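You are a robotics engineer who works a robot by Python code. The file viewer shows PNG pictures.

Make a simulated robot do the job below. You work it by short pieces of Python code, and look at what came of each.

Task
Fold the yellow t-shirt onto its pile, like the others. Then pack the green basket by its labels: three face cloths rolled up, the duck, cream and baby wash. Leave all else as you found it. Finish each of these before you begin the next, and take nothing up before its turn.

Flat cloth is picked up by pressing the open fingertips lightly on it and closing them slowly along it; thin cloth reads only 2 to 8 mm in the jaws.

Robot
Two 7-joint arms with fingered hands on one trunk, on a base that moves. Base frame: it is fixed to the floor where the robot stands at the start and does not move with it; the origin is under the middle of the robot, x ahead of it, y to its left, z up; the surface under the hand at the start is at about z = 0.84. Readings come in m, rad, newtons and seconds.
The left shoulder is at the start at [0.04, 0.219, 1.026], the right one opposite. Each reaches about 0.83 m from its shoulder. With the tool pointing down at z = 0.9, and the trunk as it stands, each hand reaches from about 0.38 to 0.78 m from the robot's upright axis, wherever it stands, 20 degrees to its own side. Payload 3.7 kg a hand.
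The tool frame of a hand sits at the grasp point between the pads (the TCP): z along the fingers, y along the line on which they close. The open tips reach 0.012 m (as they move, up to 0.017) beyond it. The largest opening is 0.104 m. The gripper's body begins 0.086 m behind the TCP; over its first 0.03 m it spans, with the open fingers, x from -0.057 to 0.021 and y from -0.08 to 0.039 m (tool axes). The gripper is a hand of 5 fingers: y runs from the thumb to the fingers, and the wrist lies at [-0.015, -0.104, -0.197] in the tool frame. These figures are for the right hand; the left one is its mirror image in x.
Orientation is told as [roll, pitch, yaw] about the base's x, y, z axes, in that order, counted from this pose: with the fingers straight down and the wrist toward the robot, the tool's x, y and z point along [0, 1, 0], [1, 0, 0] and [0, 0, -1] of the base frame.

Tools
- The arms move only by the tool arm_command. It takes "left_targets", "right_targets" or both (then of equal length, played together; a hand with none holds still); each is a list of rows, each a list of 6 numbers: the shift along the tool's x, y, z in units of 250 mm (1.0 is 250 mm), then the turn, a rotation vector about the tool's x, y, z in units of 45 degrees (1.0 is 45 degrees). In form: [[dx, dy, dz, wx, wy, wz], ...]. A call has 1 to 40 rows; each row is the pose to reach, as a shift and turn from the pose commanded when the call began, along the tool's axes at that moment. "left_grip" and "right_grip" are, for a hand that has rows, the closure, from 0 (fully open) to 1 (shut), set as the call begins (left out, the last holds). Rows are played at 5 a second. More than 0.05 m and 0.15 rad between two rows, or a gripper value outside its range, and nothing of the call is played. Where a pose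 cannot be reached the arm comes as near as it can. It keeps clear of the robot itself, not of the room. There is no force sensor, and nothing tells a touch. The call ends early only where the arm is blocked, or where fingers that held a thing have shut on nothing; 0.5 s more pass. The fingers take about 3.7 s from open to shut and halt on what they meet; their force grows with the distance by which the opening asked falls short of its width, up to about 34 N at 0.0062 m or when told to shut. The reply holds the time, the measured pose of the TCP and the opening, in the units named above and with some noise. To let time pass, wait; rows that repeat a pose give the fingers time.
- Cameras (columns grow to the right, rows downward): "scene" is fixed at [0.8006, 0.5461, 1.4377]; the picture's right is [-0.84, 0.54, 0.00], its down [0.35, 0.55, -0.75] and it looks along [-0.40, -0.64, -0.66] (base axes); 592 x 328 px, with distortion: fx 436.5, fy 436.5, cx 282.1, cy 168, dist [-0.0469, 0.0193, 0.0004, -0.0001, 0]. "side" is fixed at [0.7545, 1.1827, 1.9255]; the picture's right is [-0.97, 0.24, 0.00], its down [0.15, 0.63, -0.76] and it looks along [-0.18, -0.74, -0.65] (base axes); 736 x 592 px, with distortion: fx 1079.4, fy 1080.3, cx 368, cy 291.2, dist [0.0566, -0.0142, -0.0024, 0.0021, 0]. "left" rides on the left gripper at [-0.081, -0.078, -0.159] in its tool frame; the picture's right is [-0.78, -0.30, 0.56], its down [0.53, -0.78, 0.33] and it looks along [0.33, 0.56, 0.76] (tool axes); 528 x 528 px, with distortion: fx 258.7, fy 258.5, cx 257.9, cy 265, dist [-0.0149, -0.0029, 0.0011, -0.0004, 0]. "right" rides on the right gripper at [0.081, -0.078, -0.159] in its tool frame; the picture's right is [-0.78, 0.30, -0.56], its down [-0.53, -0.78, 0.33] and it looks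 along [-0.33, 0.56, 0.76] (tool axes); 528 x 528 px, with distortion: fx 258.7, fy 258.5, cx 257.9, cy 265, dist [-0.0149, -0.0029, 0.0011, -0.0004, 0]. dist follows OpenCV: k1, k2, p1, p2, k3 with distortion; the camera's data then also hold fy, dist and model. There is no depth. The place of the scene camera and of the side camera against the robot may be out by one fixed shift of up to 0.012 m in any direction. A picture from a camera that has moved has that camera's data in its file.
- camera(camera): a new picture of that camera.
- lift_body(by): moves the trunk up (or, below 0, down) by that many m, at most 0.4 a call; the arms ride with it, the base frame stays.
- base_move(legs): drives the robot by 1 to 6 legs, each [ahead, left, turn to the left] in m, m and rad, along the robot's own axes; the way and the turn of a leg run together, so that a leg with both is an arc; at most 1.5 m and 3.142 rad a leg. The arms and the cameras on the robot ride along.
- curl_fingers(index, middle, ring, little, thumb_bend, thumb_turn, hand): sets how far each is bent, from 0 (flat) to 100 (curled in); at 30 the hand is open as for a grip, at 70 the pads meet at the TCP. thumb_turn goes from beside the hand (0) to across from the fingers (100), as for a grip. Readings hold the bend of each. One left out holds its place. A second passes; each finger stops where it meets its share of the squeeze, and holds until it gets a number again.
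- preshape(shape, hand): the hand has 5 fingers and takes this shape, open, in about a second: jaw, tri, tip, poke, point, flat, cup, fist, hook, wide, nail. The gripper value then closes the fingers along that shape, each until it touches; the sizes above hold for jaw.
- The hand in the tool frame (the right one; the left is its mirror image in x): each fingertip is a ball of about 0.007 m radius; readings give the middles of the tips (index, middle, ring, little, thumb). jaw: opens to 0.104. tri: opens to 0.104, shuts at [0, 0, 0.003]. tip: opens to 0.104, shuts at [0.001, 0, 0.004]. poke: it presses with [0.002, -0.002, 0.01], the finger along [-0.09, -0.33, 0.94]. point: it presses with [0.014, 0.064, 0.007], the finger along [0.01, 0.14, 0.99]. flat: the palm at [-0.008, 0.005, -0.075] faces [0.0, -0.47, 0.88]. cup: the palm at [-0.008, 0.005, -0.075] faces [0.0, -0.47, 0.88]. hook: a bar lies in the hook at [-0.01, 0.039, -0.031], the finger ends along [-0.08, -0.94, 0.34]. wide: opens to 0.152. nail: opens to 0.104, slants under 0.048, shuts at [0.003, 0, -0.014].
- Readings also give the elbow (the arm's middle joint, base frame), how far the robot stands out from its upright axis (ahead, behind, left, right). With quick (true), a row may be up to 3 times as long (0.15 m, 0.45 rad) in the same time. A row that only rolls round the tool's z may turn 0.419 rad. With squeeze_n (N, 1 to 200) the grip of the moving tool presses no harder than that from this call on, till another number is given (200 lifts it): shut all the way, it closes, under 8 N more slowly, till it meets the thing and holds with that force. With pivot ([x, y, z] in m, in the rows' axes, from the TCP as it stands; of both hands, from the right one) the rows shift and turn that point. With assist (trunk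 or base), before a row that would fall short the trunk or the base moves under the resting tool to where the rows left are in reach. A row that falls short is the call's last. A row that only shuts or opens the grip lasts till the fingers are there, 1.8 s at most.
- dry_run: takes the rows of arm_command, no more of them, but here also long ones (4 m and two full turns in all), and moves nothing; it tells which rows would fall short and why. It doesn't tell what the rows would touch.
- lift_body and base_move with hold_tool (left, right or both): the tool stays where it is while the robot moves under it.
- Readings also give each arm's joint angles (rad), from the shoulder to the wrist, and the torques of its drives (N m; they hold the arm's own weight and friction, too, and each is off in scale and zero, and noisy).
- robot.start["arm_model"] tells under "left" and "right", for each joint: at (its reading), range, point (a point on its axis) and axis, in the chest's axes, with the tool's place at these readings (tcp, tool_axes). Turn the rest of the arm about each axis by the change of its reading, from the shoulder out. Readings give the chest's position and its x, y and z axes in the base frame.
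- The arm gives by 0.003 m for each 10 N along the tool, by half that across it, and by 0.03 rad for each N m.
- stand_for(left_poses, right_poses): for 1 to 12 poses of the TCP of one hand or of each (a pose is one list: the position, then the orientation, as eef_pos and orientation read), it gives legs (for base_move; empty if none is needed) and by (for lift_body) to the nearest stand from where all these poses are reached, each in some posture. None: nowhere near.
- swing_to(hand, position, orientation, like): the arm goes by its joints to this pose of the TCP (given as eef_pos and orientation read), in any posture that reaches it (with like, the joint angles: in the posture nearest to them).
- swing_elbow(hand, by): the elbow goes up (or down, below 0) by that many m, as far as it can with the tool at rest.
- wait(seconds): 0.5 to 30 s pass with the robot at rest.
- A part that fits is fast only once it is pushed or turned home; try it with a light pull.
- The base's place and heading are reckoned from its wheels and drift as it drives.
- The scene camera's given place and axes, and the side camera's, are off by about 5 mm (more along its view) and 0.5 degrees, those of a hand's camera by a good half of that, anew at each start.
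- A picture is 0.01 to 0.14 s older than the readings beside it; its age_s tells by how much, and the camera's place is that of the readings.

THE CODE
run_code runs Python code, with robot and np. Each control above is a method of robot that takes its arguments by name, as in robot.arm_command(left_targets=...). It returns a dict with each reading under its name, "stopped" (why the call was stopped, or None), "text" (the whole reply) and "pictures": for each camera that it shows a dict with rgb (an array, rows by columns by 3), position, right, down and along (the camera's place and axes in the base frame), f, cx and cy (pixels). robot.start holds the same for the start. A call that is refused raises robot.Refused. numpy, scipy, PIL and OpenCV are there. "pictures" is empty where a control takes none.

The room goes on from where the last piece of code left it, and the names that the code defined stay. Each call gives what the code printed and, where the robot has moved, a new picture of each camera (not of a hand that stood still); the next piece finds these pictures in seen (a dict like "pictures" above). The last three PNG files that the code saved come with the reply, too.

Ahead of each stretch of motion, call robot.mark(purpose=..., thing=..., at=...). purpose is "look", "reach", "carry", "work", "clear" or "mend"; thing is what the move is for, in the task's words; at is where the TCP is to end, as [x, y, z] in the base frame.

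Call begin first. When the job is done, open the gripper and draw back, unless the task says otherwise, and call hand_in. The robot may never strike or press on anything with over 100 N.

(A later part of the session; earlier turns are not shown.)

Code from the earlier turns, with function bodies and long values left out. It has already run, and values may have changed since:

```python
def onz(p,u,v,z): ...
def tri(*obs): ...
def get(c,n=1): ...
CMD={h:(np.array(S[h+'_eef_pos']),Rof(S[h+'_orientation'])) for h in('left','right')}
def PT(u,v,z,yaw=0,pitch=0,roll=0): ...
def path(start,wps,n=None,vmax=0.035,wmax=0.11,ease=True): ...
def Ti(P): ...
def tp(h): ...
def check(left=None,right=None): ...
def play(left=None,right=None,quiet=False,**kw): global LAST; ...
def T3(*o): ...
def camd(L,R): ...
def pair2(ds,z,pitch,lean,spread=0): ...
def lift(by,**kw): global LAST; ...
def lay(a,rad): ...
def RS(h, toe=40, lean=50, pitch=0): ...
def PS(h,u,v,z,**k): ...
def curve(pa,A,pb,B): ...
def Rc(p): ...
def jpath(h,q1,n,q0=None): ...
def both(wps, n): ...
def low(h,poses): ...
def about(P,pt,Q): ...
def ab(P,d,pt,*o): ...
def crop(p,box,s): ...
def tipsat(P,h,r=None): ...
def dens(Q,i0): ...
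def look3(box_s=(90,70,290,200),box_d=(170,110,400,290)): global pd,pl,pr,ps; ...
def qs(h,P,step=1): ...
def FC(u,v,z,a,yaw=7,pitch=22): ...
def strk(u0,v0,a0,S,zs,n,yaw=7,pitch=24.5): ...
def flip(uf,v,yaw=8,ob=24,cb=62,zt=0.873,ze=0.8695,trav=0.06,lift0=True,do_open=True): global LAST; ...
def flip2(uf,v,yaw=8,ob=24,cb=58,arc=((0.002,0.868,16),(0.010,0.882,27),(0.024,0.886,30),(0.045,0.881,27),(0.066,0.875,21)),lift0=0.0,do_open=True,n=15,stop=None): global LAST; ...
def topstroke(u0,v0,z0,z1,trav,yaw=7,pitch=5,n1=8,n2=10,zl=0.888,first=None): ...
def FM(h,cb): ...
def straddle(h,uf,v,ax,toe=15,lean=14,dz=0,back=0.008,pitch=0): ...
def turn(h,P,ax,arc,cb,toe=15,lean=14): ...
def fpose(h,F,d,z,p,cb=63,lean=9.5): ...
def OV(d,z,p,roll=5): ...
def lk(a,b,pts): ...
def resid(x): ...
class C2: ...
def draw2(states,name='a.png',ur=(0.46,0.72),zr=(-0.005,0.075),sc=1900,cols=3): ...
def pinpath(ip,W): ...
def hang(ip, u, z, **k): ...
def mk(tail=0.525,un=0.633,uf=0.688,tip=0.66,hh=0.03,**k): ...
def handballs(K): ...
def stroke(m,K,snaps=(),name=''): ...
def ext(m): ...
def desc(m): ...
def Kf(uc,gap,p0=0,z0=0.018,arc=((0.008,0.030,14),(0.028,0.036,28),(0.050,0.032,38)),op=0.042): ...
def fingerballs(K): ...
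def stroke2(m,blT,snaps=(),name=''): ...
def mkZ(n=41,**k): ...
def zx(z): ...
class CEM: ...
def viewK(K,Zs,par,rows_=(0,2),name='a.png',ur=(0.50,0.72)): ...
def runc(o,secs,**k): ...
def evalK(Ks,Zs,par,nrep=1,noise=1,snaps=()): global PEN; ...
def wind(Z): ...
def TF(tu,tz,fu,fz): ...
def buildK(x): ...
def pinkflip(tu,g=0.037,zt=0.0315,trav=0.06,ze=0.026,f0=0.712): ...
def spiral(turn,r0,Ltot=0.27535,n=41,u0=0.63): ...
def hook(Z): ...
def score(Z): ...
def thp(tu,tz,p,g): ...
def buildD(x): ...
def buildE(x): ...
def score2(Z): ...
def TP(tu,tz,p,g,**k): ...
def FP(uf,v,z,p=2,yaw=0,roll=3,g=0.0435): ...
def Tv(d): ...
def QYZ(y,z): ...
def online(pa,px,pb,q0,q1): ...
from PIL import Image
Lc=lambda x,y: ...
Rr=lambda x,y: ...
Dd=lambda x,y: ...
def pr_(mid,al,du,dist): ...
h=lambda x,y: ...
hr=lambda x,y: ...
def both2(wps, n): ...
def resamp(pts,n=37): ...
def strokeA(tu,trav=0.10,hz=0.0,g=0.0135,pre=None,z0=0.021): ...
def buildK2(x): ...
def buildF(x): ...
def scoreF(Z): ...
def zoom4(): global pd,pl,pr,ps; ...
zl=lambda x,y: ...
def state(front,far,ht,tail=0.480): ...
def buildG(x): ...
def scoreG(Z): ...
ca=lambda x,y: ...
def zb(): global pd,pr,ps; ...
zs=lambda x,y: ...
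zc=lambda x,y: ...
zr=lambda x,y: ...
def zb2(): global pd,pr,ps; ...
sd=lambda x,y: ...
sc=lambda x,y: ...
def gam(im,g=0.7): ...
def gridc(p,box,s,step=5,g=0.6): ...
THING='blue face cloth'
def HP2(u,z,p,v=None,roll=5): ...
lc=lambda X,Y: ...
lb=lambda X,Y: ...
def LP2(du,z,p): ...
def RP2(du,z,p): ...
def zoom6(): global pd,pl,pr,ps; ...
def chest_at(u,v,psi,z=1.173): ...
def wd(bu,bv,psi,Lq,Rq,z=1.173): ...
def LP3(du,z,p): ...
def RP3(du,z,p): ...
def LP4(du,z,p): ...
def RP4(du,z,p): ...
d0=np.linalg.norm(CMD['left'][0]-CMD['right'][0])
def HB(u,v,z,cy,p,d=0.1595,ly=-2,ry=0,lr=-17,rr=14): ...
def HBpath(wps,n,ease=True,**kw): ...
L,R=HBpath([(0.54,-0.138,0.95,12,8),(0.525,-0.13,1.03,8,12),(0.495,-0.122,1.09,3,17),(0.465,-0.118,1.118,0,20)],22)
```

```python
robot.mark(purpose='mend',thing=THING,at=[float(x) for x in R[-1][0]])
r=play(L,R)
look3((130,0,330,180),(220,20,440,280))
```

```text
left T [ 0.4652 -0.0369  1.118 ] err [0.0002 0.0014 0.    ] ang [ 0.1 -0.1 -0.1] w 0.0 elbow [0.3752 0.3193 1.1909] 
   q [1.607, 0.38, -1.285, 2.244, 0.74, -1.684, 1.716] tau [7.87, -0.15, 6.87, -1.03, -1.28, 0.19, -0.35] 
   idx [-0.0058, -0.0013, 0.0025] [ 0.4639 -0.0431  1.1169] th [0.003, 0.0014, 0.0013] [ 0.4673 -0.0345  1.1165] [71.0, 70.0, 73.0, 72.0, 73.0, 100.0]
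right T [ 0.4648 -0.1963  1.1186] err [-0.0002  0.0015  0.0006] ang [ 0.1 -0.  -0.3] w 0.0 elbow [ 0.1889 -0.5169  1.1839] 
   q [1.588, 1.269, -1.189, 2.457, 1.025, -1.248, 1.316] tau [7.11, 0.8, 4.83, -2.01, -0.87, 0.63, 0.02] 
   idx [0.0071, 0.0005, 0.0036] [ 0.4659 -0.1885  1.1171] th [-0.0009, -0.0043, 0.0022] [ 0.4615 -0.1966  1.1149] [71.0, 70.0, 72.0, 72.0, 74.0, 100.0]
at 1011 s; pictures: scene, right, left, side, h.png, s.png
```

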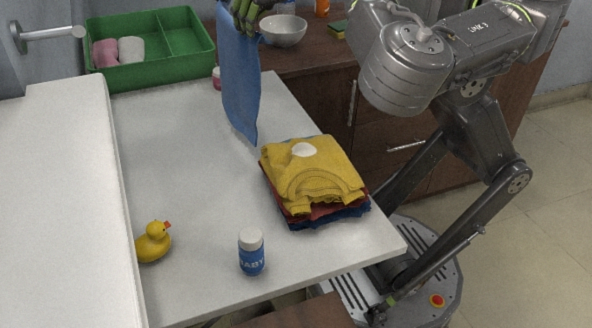

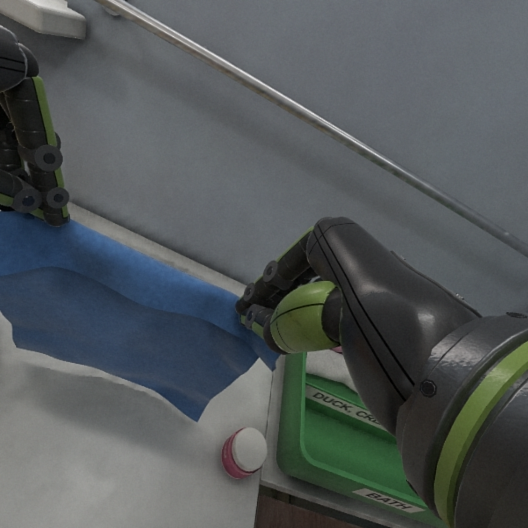

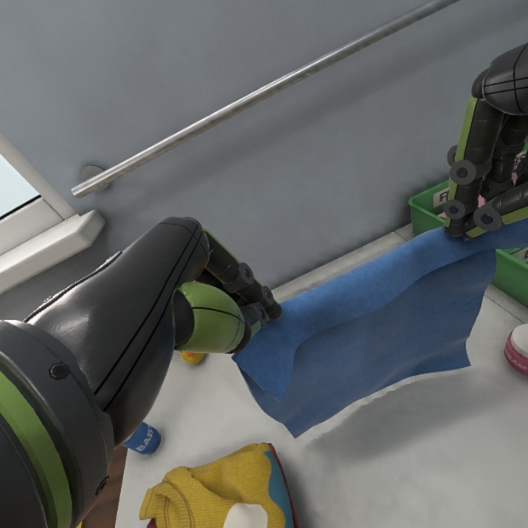

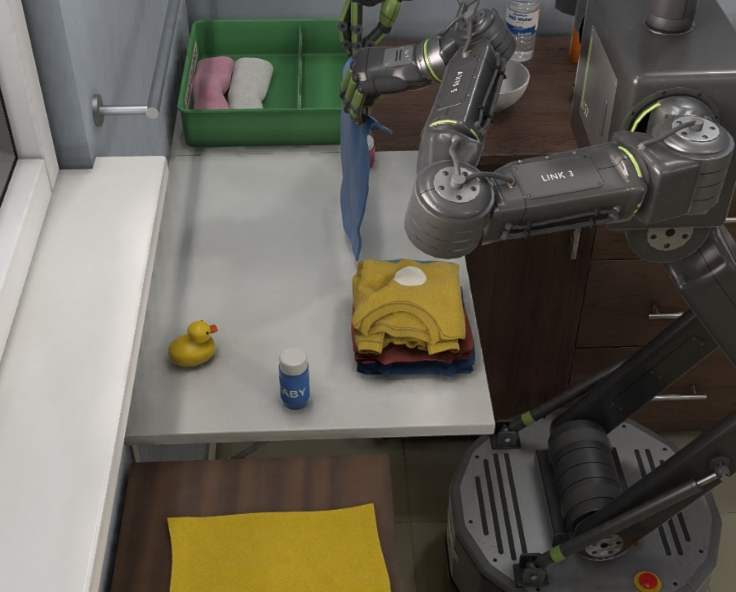

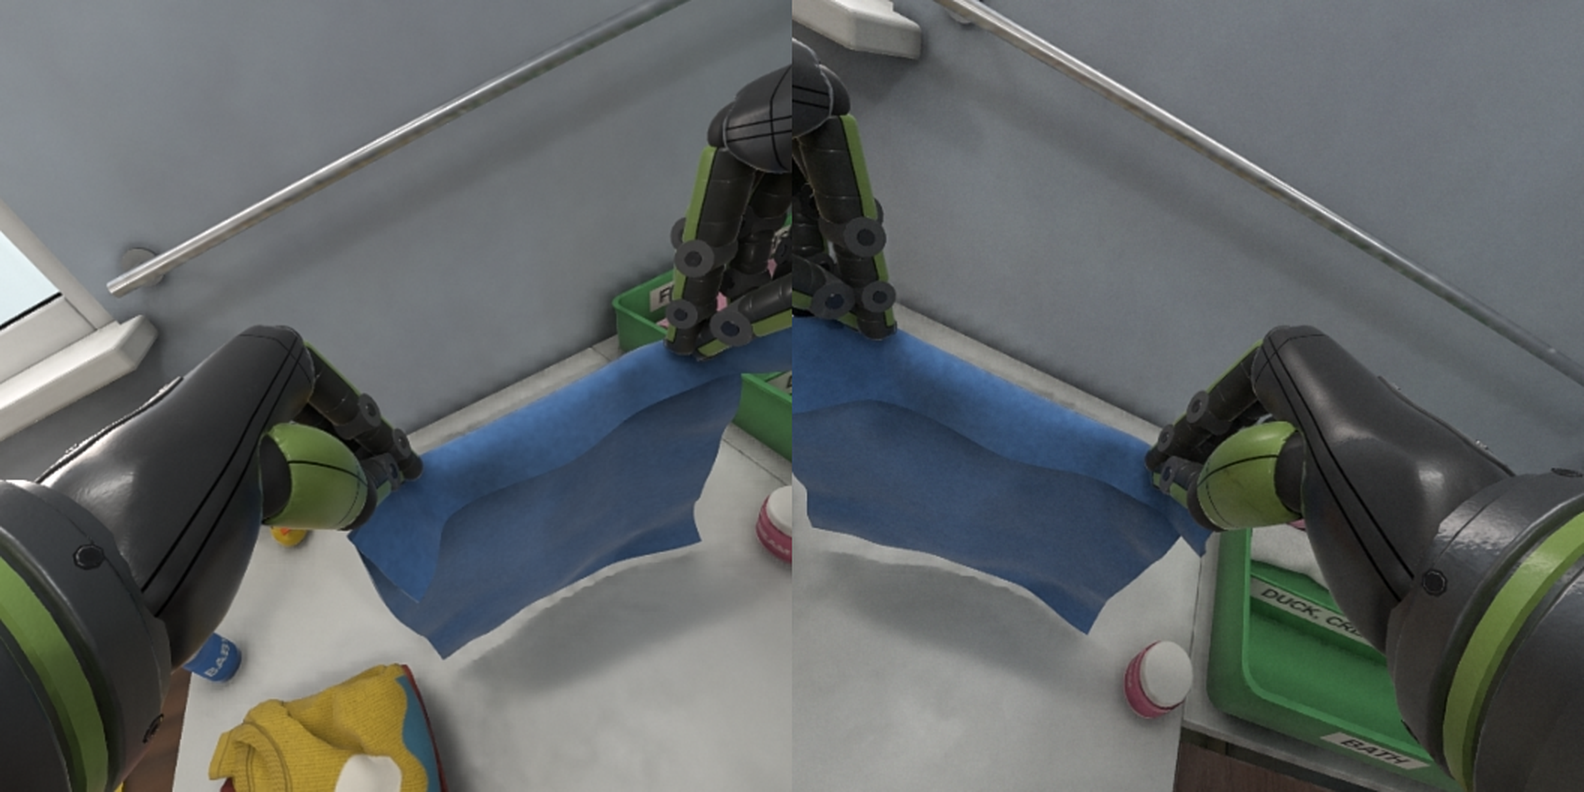

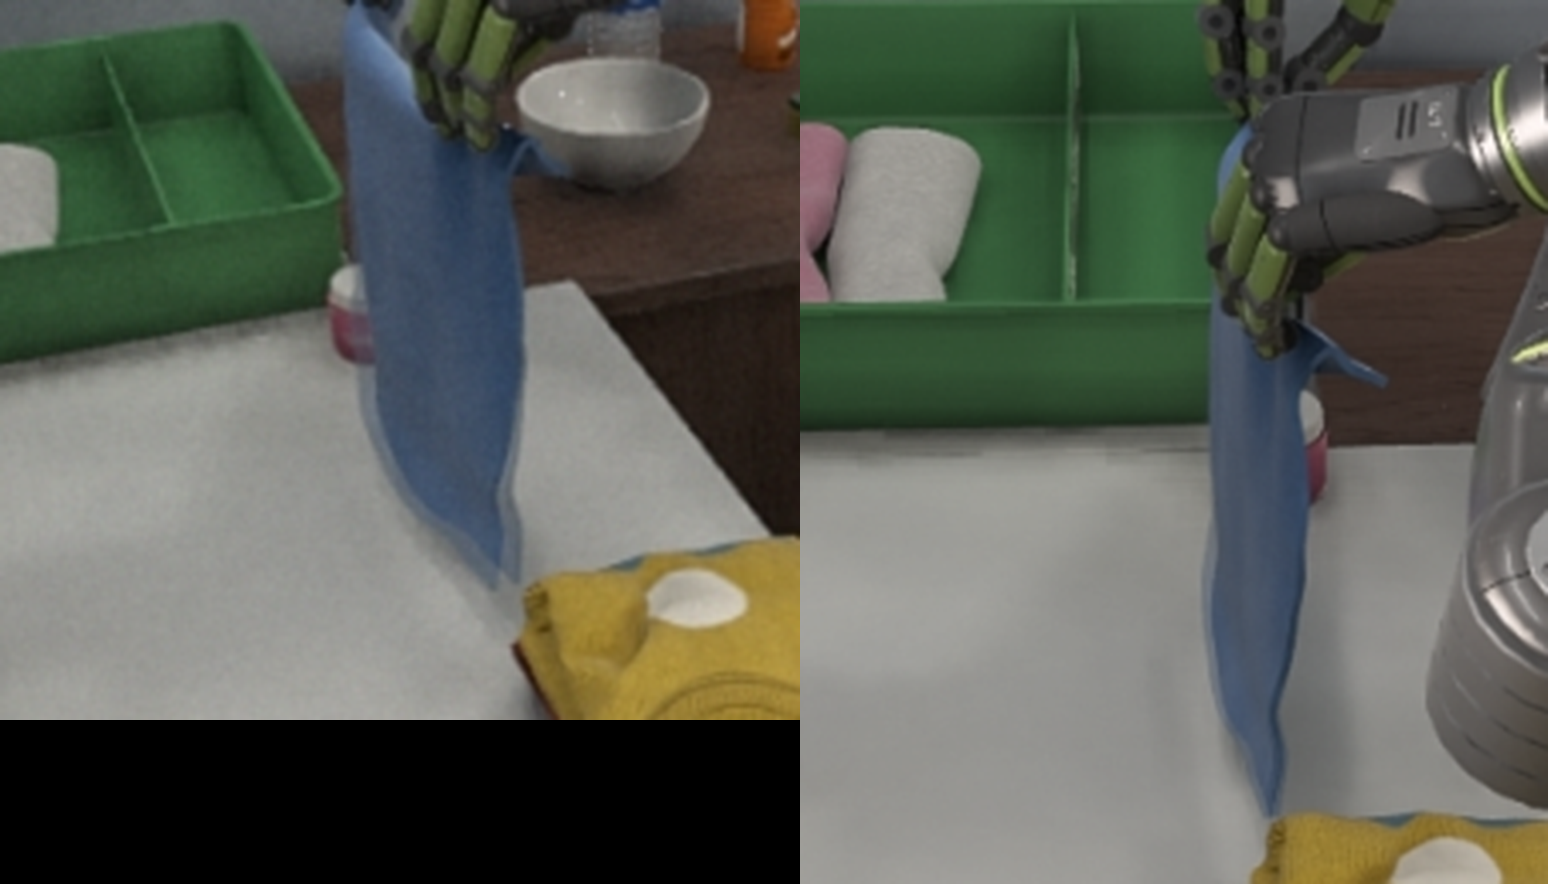

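```python
pl=get('left',1); pr=get('right',1); pd=get('side',1); ps=get('scene',1)
W=Image.new('RGB',(1600,1300))
W.paste(gridc(pl,(220,200,528,460),2.55,step=20),(0,0)); W.paste(gridc(pr,(0,190,308,450),2.55,step=20),(800,0))
W.paste(gridc(pd,(320,50,420,270),2.8,step=20),(0,680)); W.paste(gridc(ps,(200,0,300,160),3.8,step=20),(400,680))
gam(W,0.6).save('a.png')
```

```text
at 1012 s; pictures: a.png
```

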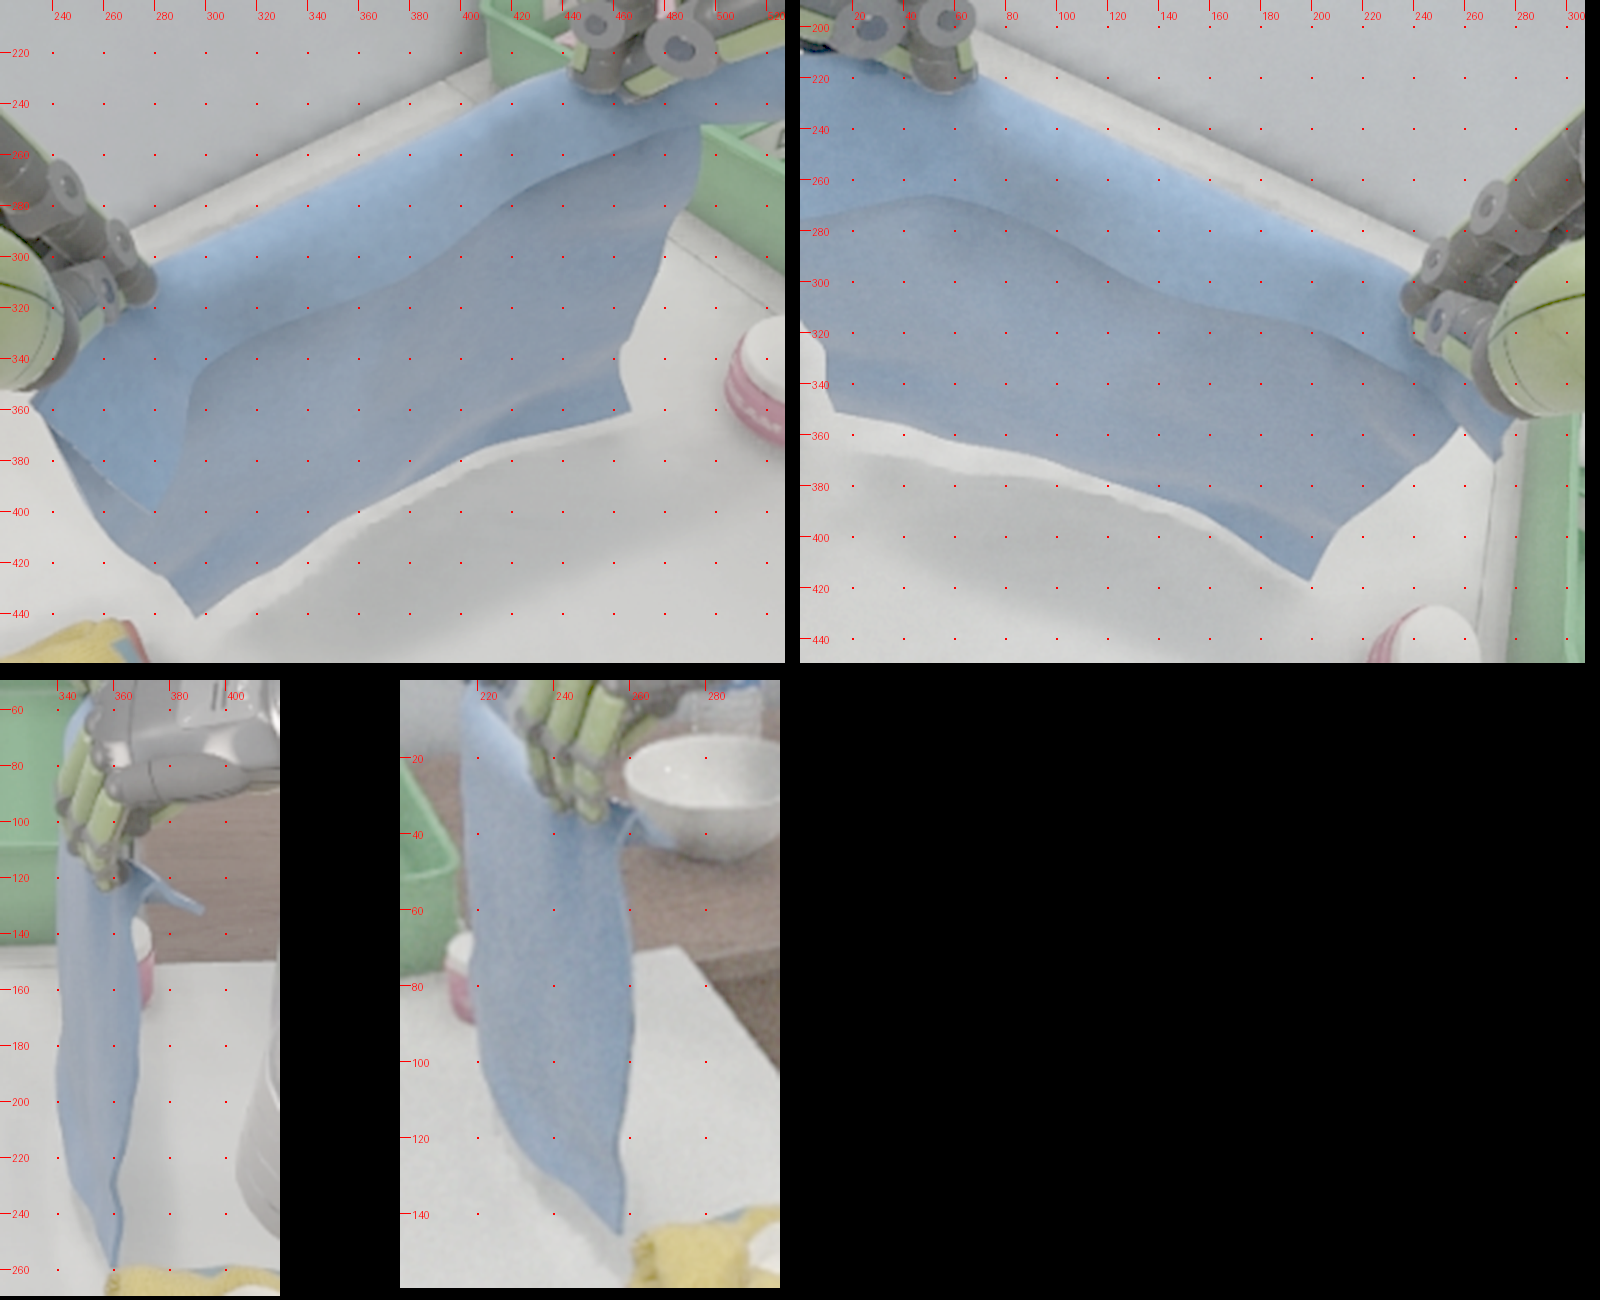

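```python
try:
    print('LL',T3((pl,296,441),(pr,13,351),(pd,360,260),(ps,257,145)))
    print('LR',T3((pl,467,361),(pr,199,417)))
    print('brim left corner',T3((pl,280,401),(pd,392,131)))
    print('brim mid',T3((pl,370,310),(pr,139,305)))
    print('brim l',T3((pl,298,343),(pr,53,266)))
    print('brim r',T3((pl,425,270),(pr,190,315)))
except Exception as e: print(e)
```

```text
LL (array([0.4694, 0.0167, 0.8772]), [0.0015, 0.0006, 0.0012, 0.002])
LR (array([ 0.4747, -0.225 ,  0.8765]), [0.0019, 0.0019])
brim left corner (array([ 0.4213, -0.0234,  1.081 ]), [0.0003, 0.0003])
brim mid (array([ 0.465 , -0.1148,  1.0681]), [0.0008, 0.0008])
brim l (array([ 0.4568, -0.05  ,  1.0802]), [0.0006, 0.0006])
brim r (array([ 0.4536, -0.1557,  1.0982]), [0.0013, 0.0013])
at 1012 s; pictures: none, as the robot has not moved
```

```python
VC=-0.118
L,R=HBpath([(0.470,VC,1.105,0,20),(0.478,VC,1.089,0,20),(0.510,VC,1.069,0,20),(0.554,VC,1.032,0,20),(0.604,VC,0.979,0,21),(0.639,VC,0.937,0,22),(0.663,VC,0.908,0,24)],20)
print(camd(L,R))
if check(L,R):
    robot.mark(purpose='work',thing=THING,at=[float(x) for x in R[-1][0]])
    r=play(L,R)
    look3((110,60,310,190),(190,110,420,290))
```

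```text
[0.09 0.09 0.09 0.09 0.09 0.09 0.09 0.09 0.09 0.09 0.09 0.09 0.09 0.09
 0.09 0.09 0.09 0.09 0.09 0.09]
left elbow lowest [0.3637 0.299  1.0731] last [0.3637 0.299  1.0731] v range 0.299 0.3301 wrist last [0.4953 0.0396 1.0338] maxerr 0.0000 q [ 1.23  0.33 -1.55  1.48  0.2  -0.9   1.63]
right elbow lowest [ 0.2749 -0.4528  1.0828] last [ 0.2749 -0.4528  1.0828] v range -0.5196 -0.4528 wrist last [ 0.4912 -0.26    1.037 ] maxerr 0.0000 q [ 1.13  0.88 -1.4   1.67  0.34 -0.64  1.37]
every row is in reach
left T [ 0.6621 -0.0367  0.9078] err [-0.0009  0.0016 -0.0002] ang [-0.  -0.   0.2] w 0.0 elbow [0.3631 0.3037 1.0719] 
   q [1.232, 0.332, -1.545, 1.503, 0.199, -0.916, 1.632] tau [10.0, 0.39, 7.94, 2.22, -1.15, 0.21, -0.25] 
   idx [-0.0058, -0.0013, 0.0025] [ 0.6609 -0.0429  0.9066] th [0.0019, 0.0011, -0.0002] [ 0.6633 -0.0348  0.9079] [71.0, 70.0, 73.0, 72.0, 73.0, 100.0]
right T [ 0.6622 -0.1964  0.9089] err [-0.0008  0.0014  0.0009] ang [ 0.2 -0.1  0. ] w 0.0 elbow [ 0.2729 -0.4523  1.0851] 
   q [1.131, 0.887, -1.396, 1.691, 0.335, -0.649, 1.377] tau [13.0, 3.56, 6.44, 1.47, -0.63, 0.41, 0.06] 
   idx [0.0071, 0.0005, 0.0036] [ 0.6634 -0.1886  0.9075] th [-0.0009, -0.0043, 0.0022] [ 0.6593 -0.1967  0.905 ] [71.0, 70.0, 72.0, 72.0, 74.0, 100.0]
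at 1017 s; pictures: scene, right, left, side, h.png, s.png
```

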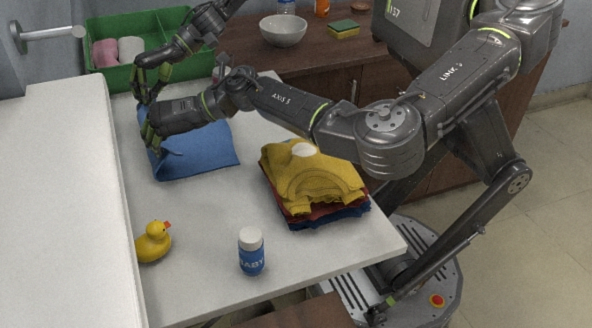

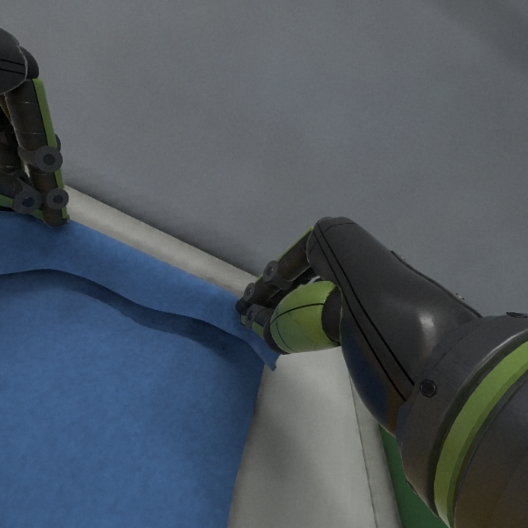

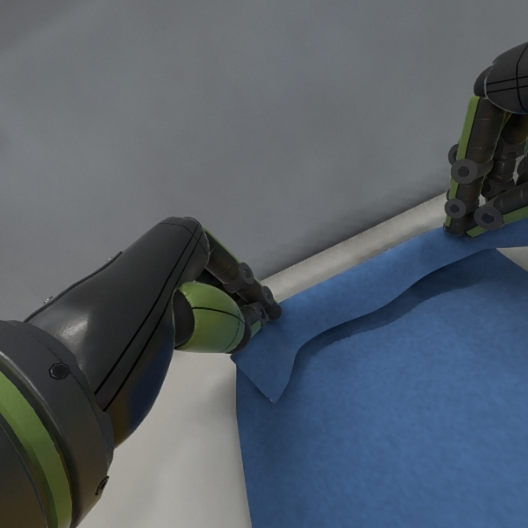

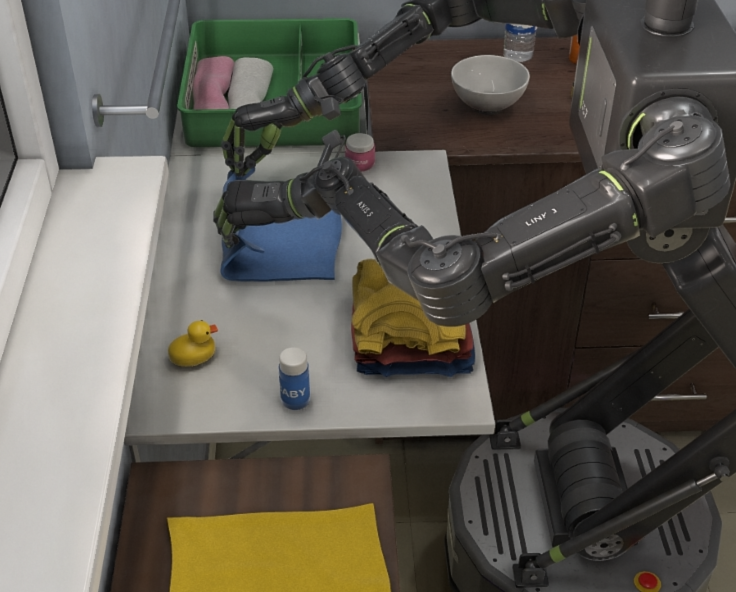

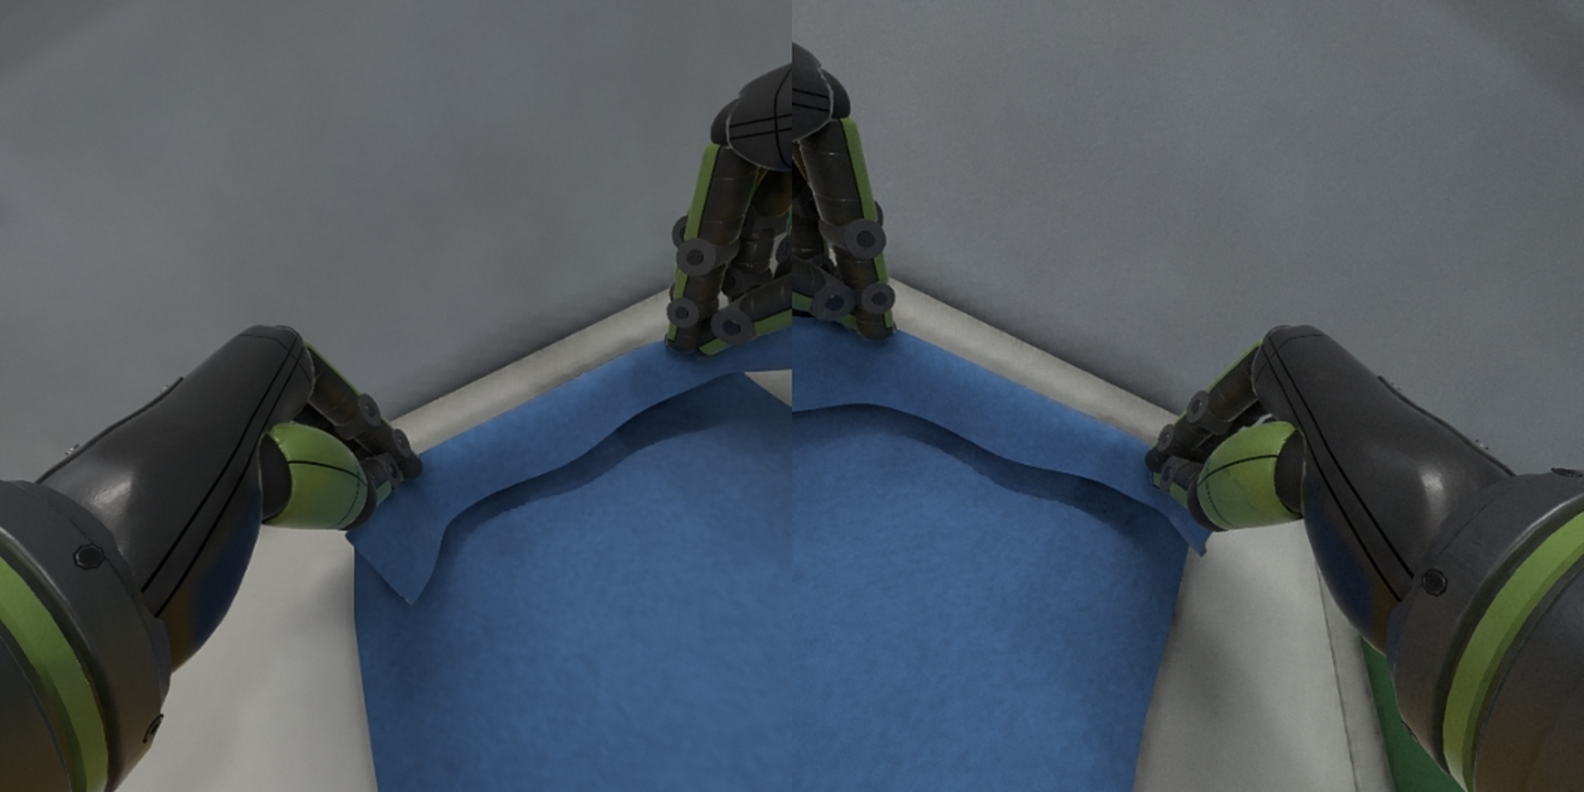

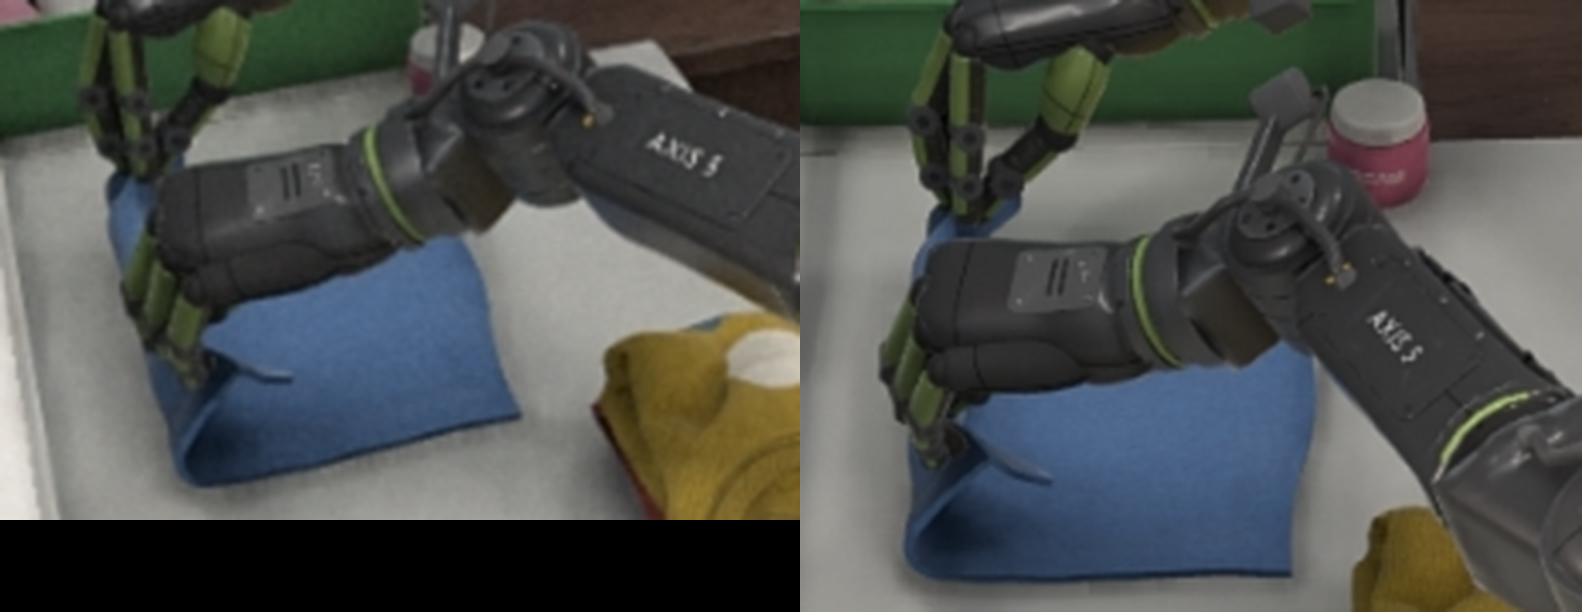

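```python
pl=get('left',3); pr=get('right',3)
W=Image.new('RGB',(1600,1500))
W.paste(gridc(pl,(228,220,528,410),4.0,step=20),(0,0)); W.paste(gridc(pr,(0,205,300,385),4.0,step=20),(0,770))
gam(W,0.55).crop((0,0,1220,1500)).save('a.png')
print(Ti(onz(pd,334.5,278.5,0.842)),Ti(onz(ps,240,164,0.842)),Ti(onz(pd,221,270,0.85)))
```

```text
[0.51   0.0189 0.842 ] [0.5106 0.0199 0.842 ] [0.6868 0.0012 0.85  ]
at 1017 s; pictures: a.png
```

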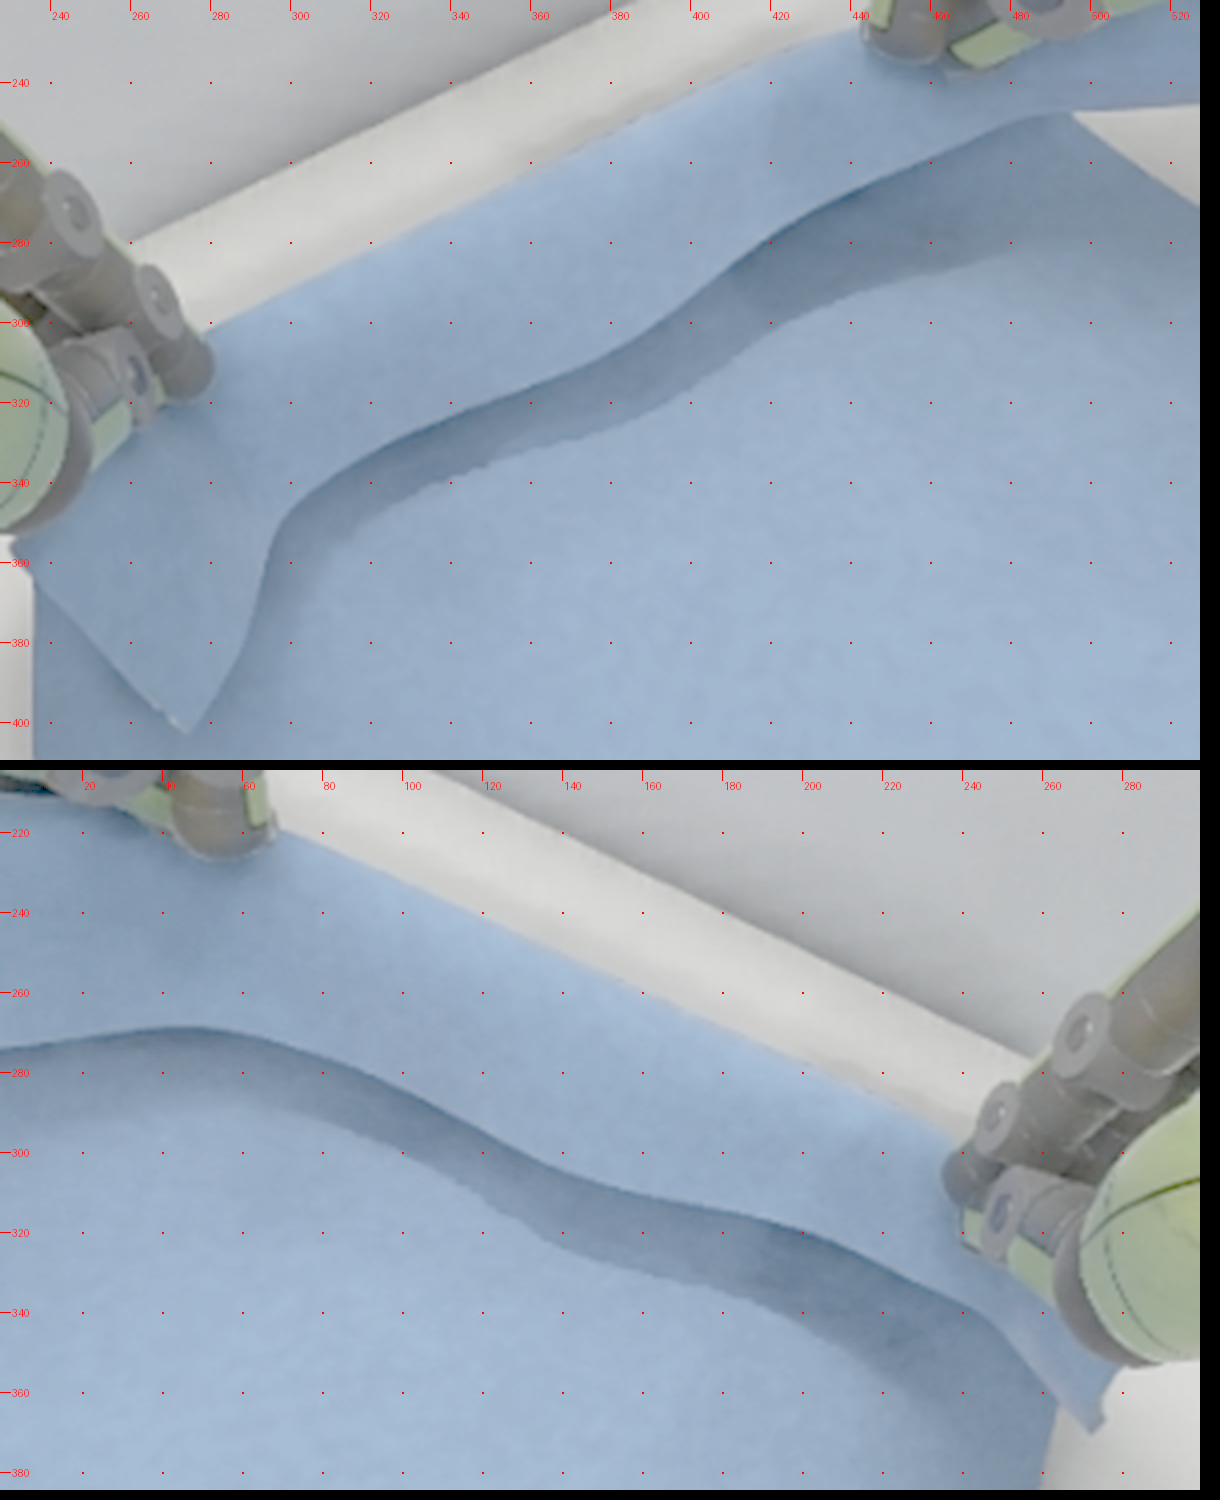

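```python
hl=np.array([(274,402),(288,380),(294,358),(303,343),(320,332),(340,323),(360,316),(380,307),(400,294),(420,279),(440,267),(460,258),(480,250),(500,247),(525,245)],float)
hr=np.array([(0,274),(20,271),(45,268),(60,270),(80,276),(100,285),(120,296),(140,306),(160,311),(180,315),(200,320),(220,329),(245,341),(260,358),(272,370)],float)
from scipy.interpolate import interp1d
fr=interp1d(np.arange(len(hr)),hr,axis=0,kind='quadratic')
for q in hl:
    ts=np.linspace(0,len(hr)-1,200); best=[]
    for t in ts:
        P,e=tri((pl,*q),(pr,*fr(t))); best.append((e[0],*Ti(P)))
    b=np.array(best); b=b[(b[:,3]>0.843)&(b[:,3]<0.91)]
    if len(b):
        g=b[b[:,0]<b[:,0].min()+0.0004]; print(q,b[:,0].min().round(4),'u',g[:,1].min().round(3),g[:,1].max().round(3),'v',g[:,2].min().round(3),g[:,2].max().round(3),'z',g[:,3].min().round(3),g[:,3].max().round(3))
for q in [(340,323),(380,307),(440,267),(490,248),(525,245)]:
    print(q,[Ti(onz(pl,*q,z)).round(3) for z in (0.86,0.875,0.89)])
print([Ti(onz(pr,272,370,z)).round(3) for z in (0.86,0.875,0.89)])
print('top',[Ti(onz(pl,360,261,z)).round(3) for z in (0.875,0.89,0.90)])
print(T3((pl,274,402),(pd,263.5,251.5)))
```

```text
[274. 402.] 0.0414 u 0.653 0.653 v -0.05 -0.05 z 0.849 0.849
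[288. 380.] 0.0007 u 0.633 0.634 v -0.033 -0.032 z 0.867 0.868
[294. 358.] 0.0 u 0.646 0.648 v -0.042 -0.042 z 0.868 0.869
[303. 343.] 0.0 u 0.652 0.659 v -0.053 -0.053 z 0.865 0.873
[320. 332.] 0.0 u 0.649 0.666 v -0.069 -0.068 z 0.86 0.88
[340. 323.] 0.0 u 0.632 0.678 v -0.089 -0.082 z 0.845 0.9
[360. 316.] 0.0 u 0.648 0.675 v -0.108 -0.1 z 0.846 0.879
[380. 307.] 0.0 u 0.624 0.666 v -0.122 -0.105 z 0.858 0.909
[400. 294.] 0.0001 u 0.651 0.661 v -0.138 -0.133 z 0.868 0.878
[420. 279.] 0.0 u 0.654 0.663 v -0.157 -0.151 z 0.872 0.88
[440. 267.] 0.0 u 0.648 0.688 v -0.193 -0.162 z 0.846 0.891
[460. 258.] 0.0 u 0.632 0.688 v -0.213 -0.162 z 0.845 0.909
[480. 250.] 0.0001 u 0.631 0.666 v -0.21 -0.174 z 0.868 0.909
[500. 247.] 0.0 u 0.653 0.656 v -0.216 -0.213 z 0.874 0.878
[525. 245.] 0.0 u 0.645 0.649 v -0.229 -0.223 z 0.873 0.879
(340, 323) [array([ 0.666, -0.087,  0.86 ]), array([ 0.653, -0.085,  0.875]), array([ 0.641, -0.083,  0.89 ])]
(380, 307) [array([ 0.664, -0.122,  0.86 ]), array([ 0.651, -0.117,  0.875]), array([ 0.639, -0.112,  0.89 ])]
(440, 267) [array([ 0.675, -0.183,  0.86 ]), array([ 0.662, -0.173,  0.875]), array([ 0.649, -0.163,  0.89 ])]
(490, 248) [array([ 0.671, -0.224,  0.86 ]), array([ 0.658, -0.21 ,  0.875]), array([ 0.646, -0.197,  0.89 ])]
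(525, 245) [array([ 0.659, -0.242,  0.86 ]), array([ 0.647, -0.227,  0.875]), array([ 0.636, -0.211,  0.89 ])]
[array([ 0.657, -0.238,  0.86 ]), array([ 0.645, -0.232,  0.875]), array([ 0.633, -0.225,  0.89 ])]
top [array([ 0.708, -0.132,  0.875]), array([ 0.69 , -0.125,  0.89 ]), array([ 0.679, -0.121,  0.9  ])]
(array([ 0.6203, -0.0189,  0.869 ]), [0.0002, 0.0002])
at 1017 s; pictures: none, as the robot has not moved
```

```python
def HBpath2(wps,n,ease=True,dzr=0.0,**kw):
    W=[HB(*w,**kw) for w in wps]
    return path(CMD['left'],[a for a,b in W],n=n,ease=ease),path(CMD['right'],[(b[0]+[0,0,dzr],b[1]) for a,b in W],n=n,ease=ease)
L,R=HBpath2([(0.667,VC,0.893,0,26),(0.664,VC,0.879,0,28),(0.652,VC,0.874,0,29),(0.638,VC,0.872,0,29)],10,dzr=-0.004)
P=L[-1]; print([Ti(P[0]+P[1]@q).round(3) for q in [[0.058,0.03,-0.05],[0.058,-0.03,-0.12],[0.03,-0.09,-0.13],[0.015,-0.104,-0.197],[-0.081,-0.078,-0.159]]])
if check(L,R):
    robot.mark(purpose='work',thing=THING,at=[float(x) for x in HB(0.625,VC,0.866,0,29)[1][0]])
    r=play(L,R)
    ps=get('scene',3); pr=get('right',2); pl=get('left',2); pd=get('side',2)
    def zoom7(bs=(120,110,253,200),bd=(195,175,345,295)):
        global ps,pr,pl,pd
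        ps=get('scene',3); pr=get('right',2); pl=get('left',2); pd=get('side',2)
        W=Image.new('RGB',(1600,1400))
        W.paste(crop(pl,(180,140,528,480),2.25),(0,0)); W.paste(crop(pr,(0,140,348,480),2.25),(800,0)); W.paste(crop(ps,bs,800/(bs[2]-bs[0])),(0,770)); W.paste(crop(pd,bd,800/(bd[2]-bd[0])),(800,770))
        gam(W,0.65).save('a.png')
    zoom7()
```

```text
[array([0.652, 0.031, 0.914]), array([0.568, 0.055, 0.943]), array([0.506, 0.033, 0.929]), array([0.46 , 0.04 , 0.982]), array([ 0.484, -0.064,  0.988])]
left elbow lowest [0.3474 0.3058 1.0357] last [0.3474 0.3058 1.0357] v range 0.2961 0.3058 wrist last [0.46   0.04   0.9825] maxerr 0.0000 q [ 1.1   0.35 -1.56  1.55 -0.08 -0.93  1.75]
right elbow lowest [ 0.2477 -0.4575  1.0437] last [ 0.2477 -0.4575  1.0437] v range -0.4575 -0.4476 wrist last [ 0.4556 -0.26    0.9815] maxerr 0.0001 q [ 0.9   0.9  -1.29  1.73 -0.02 -0.62  1.56]
every row is in reach
left T [ 0.638  -0.0365  0.8719] err [-0.      0.0018 -0.0001] ang [-0.  -0.1  0.2] w 0.0 elbow [0.3468 0.3085 1.036 ] 
   q [1.103, 0.349, -1.562, 1.56, -0.077, -0.942, 1.759] tau [9.28, -0.66, 7.43, 2.35, -1.18, -0.03, -0.3] 
   idx [-0.0058, -0.0013, 0.0025] [ 0.637  -0.0427  0.8707] th [0.0019, 0.0011, -0.0002] [ 0.6392 -0.0346  0.8721] [71.0, 69.0, 73.0, 72.0, 73.0, 100.0]
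right T [ 0.6385 -0.1963  0.8689] err [0.0005 0.0015 0.0009] ang [ 0.2 -0.   0.1] w 0.0 elbow [ 0.2464 -0.4565  1.0469] 
   q [0.908, 0.901, -1.3, 1.738, -0.024, -0.62, 1.569] tau [11.75, 4.43, 5.39, 1.35, -0.48, 0.26, -0.01] 
   idx [0.0071, 0.0005, 0.0036] [ 0.6397 -0.1885  0.8676] th [-0.0009, -0.0043, 0.0022] [ 0.6358 -0.1966  0.8648] [71.0, 70.0, 72.0, 72.0, 74.0, 100.0]
at 1019 s; pictures: scene, right, left, side, a.png
```

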